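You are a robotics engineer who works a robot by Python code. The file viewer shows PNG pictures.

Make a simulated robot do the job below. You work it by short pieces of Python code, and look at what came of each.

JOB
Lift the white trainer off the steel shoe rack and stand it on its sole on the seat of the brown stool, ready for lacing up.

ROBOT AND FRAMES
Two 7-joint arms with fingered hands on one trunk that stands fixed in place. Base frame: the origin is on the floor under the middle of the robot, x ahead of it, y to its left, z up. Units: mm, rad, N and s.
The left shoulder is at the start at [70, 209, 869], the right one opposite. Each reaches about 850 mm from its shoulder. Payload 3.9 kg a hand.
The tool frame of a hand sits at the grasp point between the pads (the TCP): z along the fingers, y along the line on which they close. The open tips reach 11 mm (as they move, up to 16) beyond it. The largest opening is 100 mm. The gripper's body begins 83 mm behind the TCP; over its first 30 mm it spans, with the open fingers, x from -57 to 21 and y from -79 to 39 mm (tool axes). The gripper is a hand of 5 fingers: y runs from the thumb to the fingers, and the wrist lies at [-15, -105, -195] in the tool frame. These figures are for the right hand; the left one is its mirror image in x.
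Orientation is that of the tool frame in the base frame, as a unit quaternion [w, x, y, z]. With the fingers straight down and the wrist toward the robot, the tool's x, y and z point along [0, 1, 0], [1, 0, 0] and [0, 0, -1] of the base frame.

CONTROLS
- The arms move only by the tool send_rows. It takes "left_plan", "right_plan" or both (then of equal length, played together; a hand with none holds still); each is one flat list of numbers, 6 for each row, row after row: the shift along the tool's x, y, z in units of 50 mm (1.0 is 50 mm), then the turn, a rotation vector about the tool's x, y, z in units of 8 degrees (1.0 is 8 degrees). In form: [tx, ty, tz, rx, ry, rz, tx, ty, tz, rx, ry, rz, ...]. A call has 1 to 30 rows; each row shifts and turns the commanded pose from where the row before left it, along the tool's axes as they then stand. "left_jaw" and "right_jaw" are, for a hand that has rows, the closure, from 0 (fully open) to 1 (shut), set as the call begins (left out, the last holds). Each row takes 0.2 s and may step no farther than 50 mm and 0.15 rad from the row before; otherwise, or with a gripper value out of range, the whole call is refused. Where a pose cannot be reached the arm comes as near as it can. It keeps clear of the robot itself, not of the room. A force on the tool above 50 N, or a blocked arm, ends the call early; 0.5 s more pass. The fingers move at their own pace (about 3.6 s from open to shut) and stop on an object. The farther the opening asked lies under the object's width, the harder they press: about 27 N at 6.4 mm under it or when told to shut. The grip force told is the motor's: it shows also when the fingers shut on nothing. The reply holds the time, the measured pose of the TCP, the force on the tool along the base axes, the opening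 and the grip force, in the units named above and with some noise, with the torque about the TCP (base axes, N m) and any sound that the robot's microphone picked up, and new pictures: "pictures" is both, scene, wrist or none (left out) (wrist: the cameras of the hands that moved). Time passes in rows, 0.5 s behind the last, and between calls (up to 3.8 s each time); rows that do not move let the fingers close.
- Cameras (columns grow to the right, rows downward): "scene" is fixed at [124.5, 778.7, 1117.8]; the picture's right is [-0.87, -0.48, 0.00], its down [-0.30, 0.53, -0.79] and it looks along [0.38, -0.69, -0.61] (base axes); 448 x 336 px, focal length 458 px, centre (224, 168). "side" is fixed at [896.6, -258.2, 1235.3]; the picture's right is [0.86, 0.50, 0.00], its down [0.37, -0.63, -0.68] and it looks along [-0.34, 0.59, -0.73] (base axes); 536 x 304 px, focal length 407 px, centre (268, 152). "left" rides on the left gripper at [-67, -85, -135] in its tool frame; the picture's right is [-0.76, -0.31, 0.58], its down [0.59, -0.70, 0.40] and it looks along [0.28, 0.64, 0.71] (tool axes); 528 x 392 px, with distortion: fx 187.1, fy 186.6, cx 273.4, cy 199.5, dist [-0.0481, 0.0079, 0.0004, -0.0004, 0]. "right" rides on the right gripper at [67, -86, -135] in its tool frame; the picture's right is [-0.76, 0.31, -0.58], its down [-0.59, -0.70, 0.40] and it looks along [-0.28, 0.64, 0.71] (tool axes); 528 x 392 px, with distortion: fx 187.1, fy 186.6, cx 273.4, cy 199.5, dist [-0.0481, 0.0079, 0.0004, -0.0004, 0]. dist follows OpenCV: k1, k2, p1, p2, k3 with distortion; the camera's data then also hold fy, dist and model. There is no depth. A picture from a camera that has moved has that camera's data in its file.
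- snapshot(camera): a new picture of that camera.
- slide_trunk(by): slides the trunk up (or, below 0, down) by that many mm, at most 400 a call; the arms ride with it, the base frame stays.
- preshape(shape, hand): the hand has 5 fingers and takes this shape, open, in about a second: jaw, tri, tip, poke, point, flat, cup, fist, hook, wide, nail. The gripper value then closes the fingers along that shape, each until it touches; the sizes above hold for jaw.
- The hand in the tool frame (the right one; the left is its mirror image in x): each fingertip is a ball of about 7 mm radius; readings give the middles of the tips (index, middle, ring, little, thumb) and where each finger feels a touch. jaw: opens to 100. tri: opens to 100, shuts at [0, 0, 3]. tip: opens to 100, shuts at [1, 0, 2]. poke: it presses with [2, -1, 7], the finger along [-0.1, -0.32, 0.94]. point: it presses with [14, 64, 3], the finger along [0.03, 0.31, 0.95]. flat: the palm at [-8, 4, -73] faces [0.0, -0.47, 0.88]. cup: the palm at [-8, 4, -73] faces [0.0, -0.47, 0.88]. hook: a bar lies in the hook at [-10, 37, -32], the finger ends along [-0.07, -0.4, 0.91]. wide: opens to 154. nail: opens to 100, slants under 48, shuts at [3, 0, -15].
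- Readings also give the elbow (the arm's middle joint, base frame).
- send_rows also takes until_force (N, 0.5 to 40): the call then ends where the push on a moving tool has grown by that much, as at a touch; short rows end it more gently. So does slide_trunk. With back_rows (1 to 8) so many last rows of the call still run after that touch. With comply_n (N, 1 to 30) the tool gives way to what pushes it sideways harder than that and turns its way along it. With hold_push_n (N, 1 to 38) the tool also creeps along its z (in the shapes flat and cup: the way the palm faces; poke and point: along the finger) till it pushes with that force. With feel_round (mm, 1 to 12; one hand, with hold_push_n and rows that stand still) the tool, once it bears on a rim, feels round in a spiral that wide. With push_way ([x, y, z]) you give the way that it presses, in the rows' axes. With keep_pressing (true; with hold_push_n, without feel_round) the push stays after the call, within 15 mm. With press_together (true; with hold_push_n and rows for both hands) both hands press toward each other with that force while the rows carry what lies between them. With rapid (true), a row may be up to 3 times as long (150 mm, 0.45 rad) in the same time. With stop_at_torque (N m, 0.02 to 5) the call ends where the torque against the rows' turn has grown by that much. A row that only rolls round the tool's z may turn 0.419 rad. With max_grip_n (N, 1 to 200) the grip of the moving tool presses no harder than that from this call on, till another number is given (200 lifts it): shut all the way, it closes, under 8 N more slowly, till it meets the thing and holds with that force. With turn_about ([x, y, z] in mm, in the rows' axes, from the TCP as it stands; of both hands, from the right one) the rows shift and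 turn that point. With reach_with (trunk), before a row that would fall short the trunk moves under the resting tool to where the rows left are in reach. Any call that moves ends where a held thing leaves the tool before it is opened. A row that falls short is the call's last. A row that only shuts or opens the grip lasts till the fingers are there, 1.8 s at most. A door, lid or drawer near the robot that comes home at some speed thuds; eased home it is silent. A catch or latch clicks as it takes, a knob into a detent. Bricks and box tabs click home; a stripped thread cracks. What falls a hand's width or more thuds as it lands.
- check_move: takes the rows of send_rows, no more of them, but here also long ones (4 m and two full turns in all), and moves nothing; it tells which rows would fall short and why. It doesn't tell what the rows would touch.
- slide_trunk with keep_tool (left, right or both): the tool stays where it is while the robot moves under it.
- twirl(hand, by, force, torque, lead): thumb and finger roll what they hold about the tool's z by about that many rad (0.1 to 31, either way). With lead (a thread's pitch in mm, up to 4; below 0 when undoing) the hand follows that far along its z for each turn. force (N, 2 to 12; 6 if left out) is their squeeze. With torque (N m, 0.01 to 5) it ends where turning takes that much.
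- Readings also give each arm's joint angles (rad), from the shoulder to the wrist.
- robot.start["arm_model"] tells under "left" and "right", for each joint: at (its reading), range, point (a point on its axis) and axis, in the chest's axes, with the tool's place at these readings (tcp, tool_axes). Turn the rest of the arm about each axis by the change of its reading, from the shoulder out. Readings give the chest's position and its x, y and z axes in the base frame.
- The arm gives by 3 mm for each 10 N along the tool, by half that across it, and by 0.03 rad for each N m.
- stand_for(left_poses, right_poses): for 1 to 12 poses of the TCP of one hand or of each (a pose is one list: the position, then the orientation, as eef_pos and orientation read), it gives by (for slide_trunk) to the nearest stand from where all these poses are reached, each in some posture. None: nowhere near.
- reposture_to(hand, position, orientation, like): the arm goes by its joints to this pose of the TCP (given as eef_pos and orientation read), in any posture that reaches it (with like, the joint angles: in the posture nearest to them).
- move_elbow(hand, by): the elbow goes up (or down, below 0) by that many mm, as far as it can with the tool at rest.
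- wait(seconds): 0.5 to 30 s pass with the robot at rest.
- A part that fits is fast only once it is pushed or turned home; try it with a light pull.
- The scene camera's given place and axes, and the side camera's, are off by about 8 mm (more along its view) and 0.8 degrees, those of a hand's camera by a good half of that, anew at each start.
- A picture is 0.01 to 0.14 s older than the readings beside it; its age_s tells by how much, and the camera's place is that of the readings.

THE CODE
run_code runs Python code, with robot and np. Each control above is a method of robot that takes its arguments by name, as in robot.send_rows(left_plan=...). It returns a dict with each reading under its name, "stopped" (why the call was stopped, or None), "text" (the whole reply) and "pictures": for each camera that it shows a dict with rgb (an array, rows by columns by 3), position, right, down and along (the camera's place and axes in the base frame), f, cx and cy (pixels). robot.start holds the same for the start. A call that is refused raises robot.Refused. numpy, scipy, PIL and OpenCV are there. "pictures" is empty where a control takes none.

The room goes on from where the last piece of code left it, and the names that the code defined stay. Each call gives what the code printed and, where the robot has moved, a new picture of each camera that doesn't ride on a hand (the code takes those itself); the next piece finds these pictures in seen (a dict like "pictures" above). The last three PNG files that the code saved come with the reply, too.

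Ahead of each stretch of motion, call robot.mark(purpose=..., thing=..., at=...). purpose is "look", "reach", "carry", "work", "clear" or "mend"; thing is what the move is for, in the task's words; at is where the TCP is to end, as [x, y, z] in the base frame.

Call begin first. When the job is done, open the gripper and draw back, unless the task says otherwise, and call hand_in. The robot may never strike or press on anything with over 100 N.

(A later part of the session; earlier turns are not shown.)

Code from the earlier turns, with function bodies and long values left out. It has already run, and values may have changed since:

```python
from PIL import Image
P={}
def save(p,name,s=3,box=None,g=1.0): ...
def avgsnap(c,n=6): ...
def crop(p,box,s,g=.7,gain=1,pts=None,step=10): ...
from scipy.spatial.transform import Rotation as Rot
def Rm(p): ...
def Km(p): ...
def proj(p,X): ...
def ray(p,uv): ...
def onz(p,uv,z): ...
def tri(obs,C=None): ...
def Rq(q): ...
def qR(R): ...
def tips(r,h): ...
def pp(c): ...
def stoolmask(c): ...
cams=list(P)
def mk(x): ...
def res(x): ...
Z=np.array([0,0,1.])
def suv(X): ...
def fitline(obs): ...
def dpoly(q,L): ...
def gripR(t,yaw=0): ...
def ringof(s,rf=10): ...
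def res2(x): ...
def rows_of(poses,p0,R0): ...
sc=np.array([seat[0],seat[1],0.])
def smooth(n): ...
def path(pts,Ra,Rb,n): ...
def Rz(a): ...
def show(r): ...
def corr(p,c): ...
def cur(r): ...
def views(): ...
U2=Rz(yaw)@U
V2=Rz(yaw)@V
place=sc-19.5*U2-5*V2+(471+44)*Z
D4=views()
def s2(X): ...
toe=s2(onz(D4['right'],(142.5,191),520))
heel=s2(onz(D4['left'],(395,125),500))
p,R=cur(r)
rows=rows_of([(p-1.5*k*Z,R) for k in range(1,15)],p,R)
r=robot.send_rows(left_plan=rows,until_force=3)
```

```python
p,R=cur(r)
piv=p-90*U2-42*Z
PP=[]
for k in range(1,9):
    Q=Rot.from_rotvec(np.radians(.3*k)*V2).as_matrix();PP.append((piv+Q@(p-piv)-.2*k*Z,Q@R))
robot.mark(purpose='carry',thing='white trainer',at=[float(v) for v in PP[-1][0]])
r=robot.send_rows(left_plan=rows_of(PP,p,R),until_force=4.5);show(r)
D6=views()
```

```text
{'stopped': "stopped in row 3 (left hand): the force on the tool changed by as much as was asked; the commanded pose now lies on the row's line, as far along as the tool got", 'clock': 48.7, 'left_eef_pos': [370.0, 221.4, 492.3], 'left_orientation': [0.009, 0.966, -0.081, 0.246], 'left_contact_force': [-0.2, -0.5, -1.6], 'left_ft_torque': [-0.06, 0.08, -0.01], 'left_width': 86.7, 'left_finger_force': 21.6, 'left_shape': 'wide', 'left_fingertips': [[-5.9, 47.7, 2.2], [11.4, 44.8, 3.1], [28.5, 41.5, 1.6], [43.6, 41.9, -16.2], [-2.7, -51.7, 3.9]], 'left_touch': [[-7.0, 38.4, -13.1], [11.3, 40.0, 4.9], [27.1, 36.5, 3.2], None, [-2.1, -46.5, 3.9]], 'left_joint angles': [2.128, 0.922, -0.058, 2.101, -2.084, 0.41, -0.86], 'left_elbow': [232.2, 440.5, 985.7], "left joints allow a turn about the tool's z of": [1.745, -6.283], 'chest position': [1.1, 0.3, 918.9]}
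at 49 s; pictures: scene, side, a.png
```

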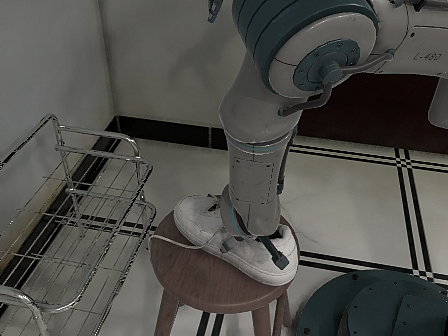

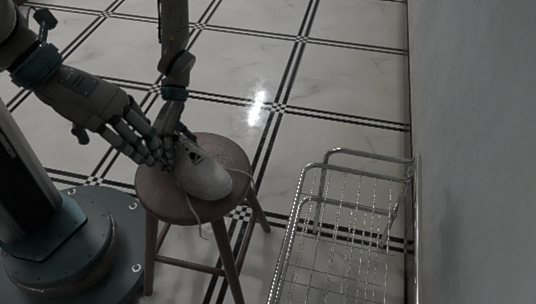

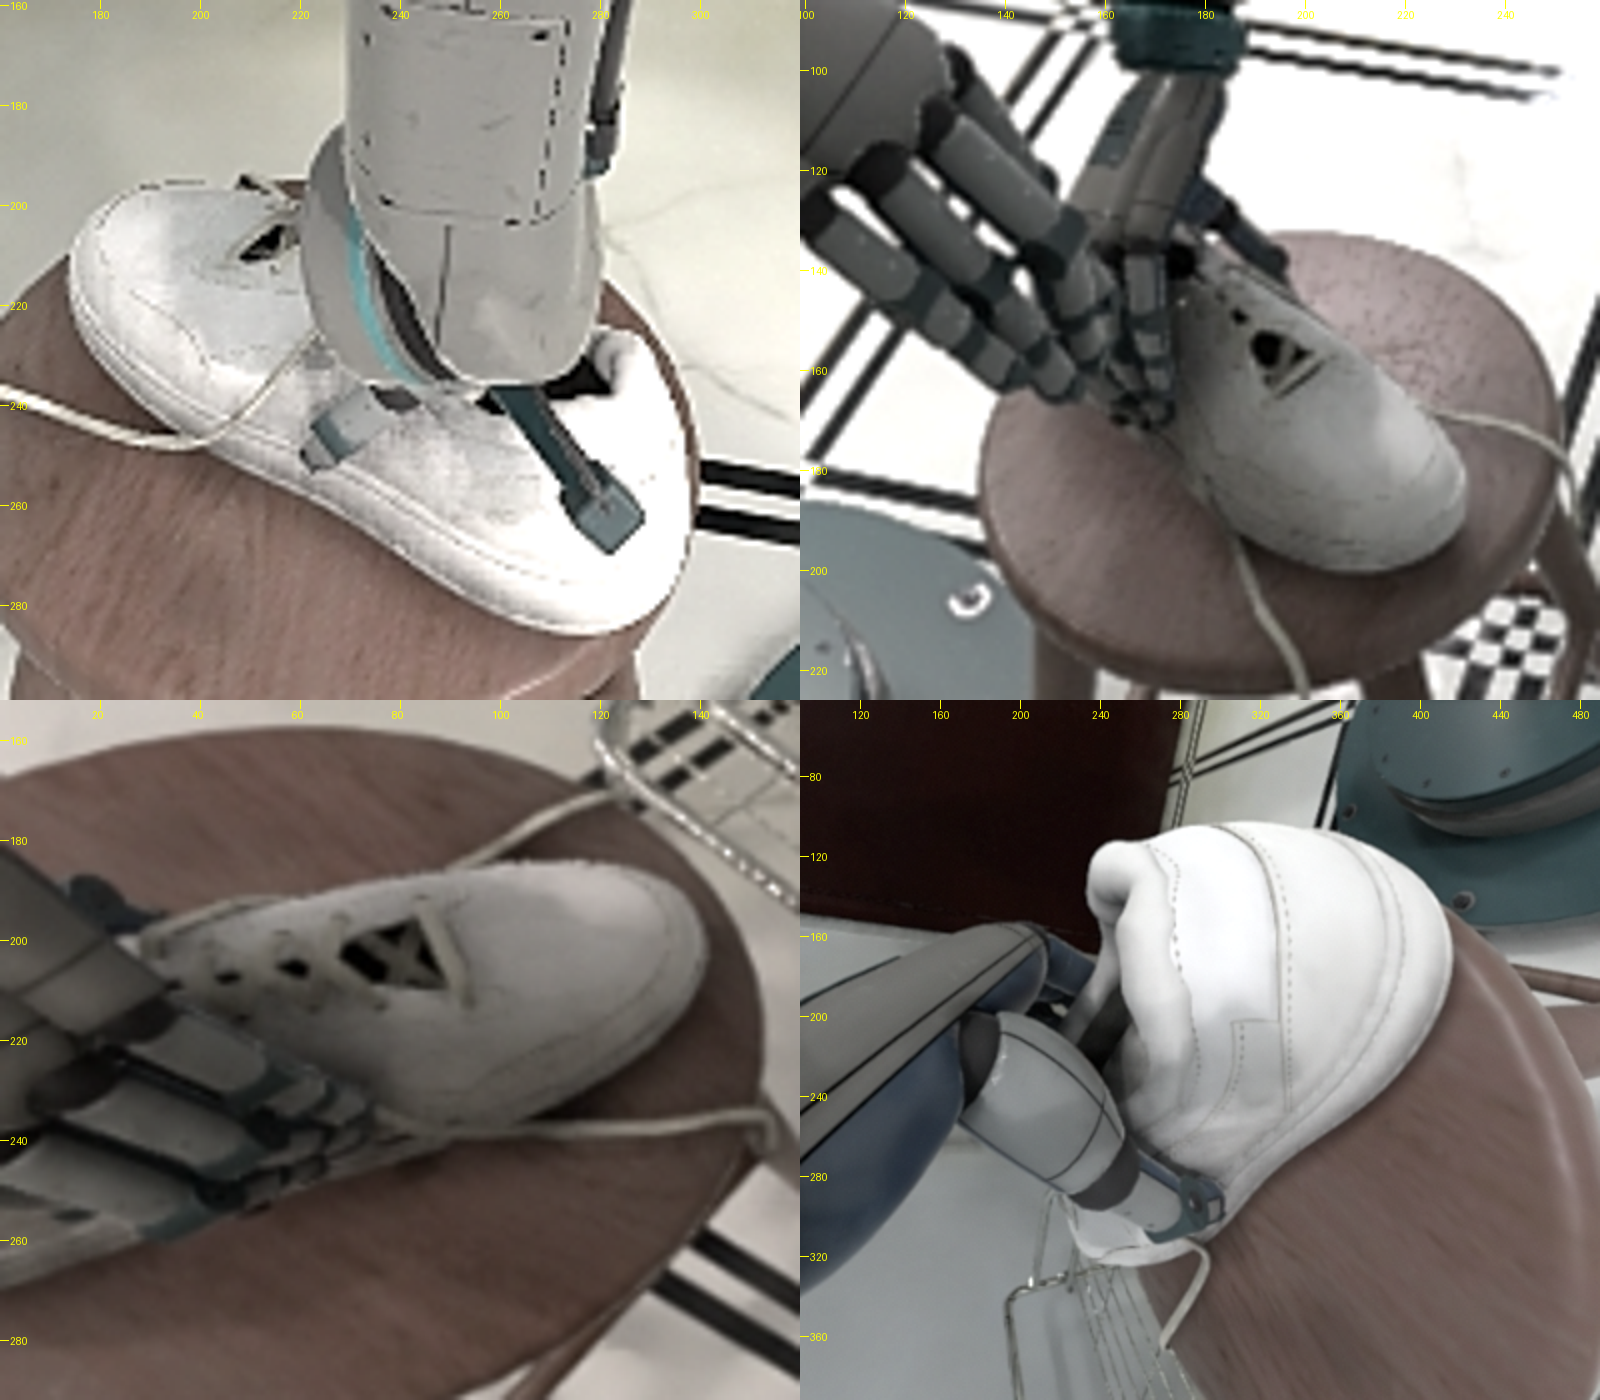

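```python
p,R=cur(r);end=p+np.array([30,70,190.])
rows=[0.]*6*6+rows_of(path([p,p+110*Z,p+170*Z,end],R,R,14),p,R)
ck=robot.check_move(left_plan=rows)['text'];print(ck)
if ck.startswith('every row'):
    robot.mark(purpose='clear',thing='white trainer',at=[float(v) for v in end])
    r=robot.send_rows(left_plan=rows,left_jaw=0.2);print(r['text'])
    D7={c:corr(avgsnap(c,4),c) for c in cams}
    im=Image.new('RGB',(1600,1400))
    for i,(c,b,s) in enumerate([('scene',(130,160,330,335),4),('side',(100,80,300,255),4),('right',(0,140,200,315),4),('left',(128,42,528,392),2)]):
        im.paste(crop(D7[c],b,s,gain=1.6,g=.9,step=40),((i%2)*800,(i//2)*700))
    im.save('a.png')
    Image.fromarray(np.clip(abs(D7['side']['rgb']-P['side']['rgb'])*4,0,255).astype(np.uint8)).resize((1072,608)).save('b.png')
```

```text
every row is in reach
left fingertips at the last pose, as now bent (base frame): [[388.0, 246.0, 676.0], [404.0, 247.0, 683.0], [418.0, 246.0, 693.0], [423.0, 245.0, 715.0], [409.0, 343.0, 678.0]]
clock: 53.6
left_eef_pos: [401.3, 292.0, 681.9]
left_orientation: [0.006, 0.966, -0.082, 0.244]
left_contact_force: [0.8, 0.3, -1.1]
left_ft_torque: [-0.01, -0.04, 0.06]
left_width: 122.8
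left_finger_force: 0.0
left_shape: wide
left_fingertips: [[-5.8, 66.7, -6.9], [10.7, 69.7, -3.2], [28.6, 69.1, -6.8], [43.8, 63.4, -28.0], [0.6, -69.6, -3.6]]
left_joint angles: [2.684, 0.229, -0.578, 2.21, -2.393, 1.155, -0.571]
left_elbow: [214.5, 291.9, 1158.1]
right_eef_pos: [500.7, 0.1, 798.8]
right_orientation: [0.0, 0.574, 0.819, 0.002]
right_contact_force: [-0.1, -0.3, 0.0]
right_ft_torque: [-0.01, 0.05, -0.03]
right_width: 99.7
right_finger_force: 0.0
right_shape: jaw
right_fingertips: [[6.1, 55.0, -0.3], [-10.7, 56.7, 3.8], [-28.0, 56.3, -0.1], [-42.6, 52.7, -21.2], [0.2, -58.3, 2.7]]
right_joint angles: [2.67, 0.311, 0.689, 2.044, 1.635, 0.634, -2.182]
right_elbow: [219.9, -278.1, 1161.3]
left joints allow a turn about the tool's z of: [1.396, -1.222]
trunk travel left (down, up): [-561.0, 279.0]
chest position: [-0.3, -0.2, 920.5]
chest axes: [[1.0, 0.0, -0.0002], [0.0, 1.0, 0.0001], [0.0002, -0.0001, 1.0]]
at 54 s; pictures: scene, side, a.png, b.png
```

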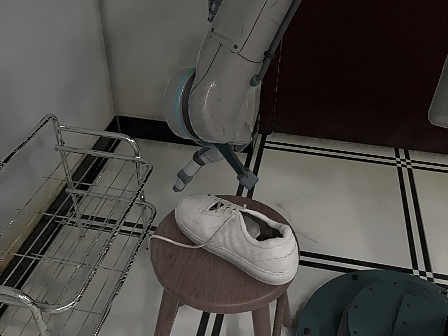

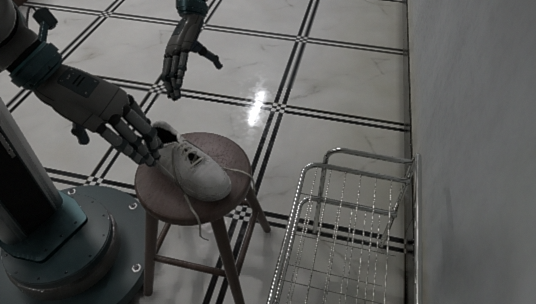

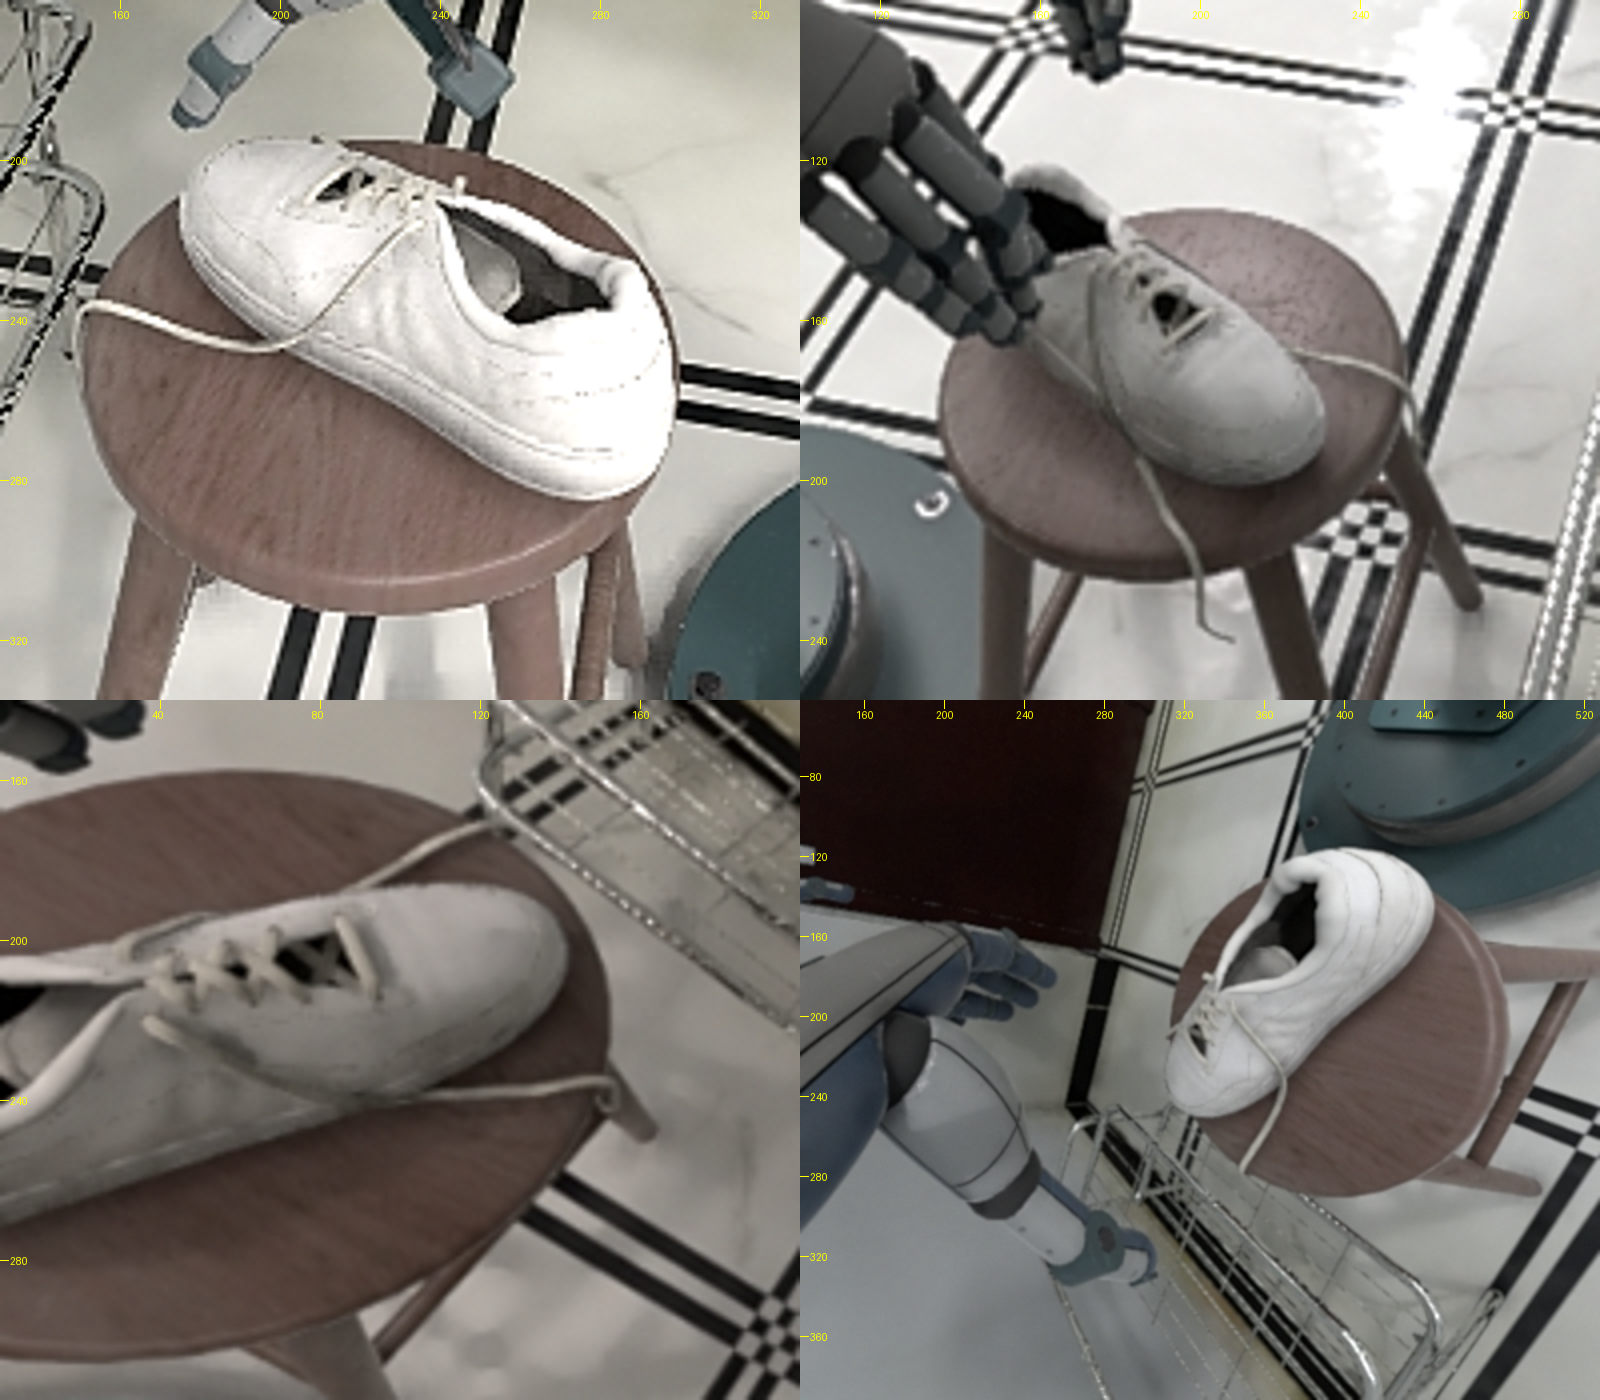

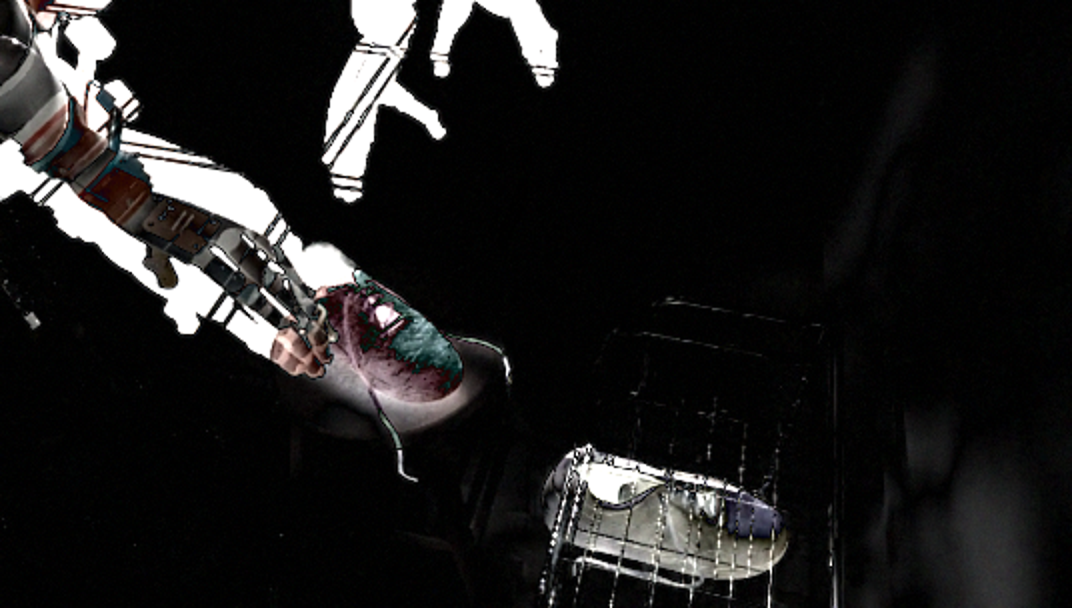

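Request:
hand_in()

```text
Handed in.
```

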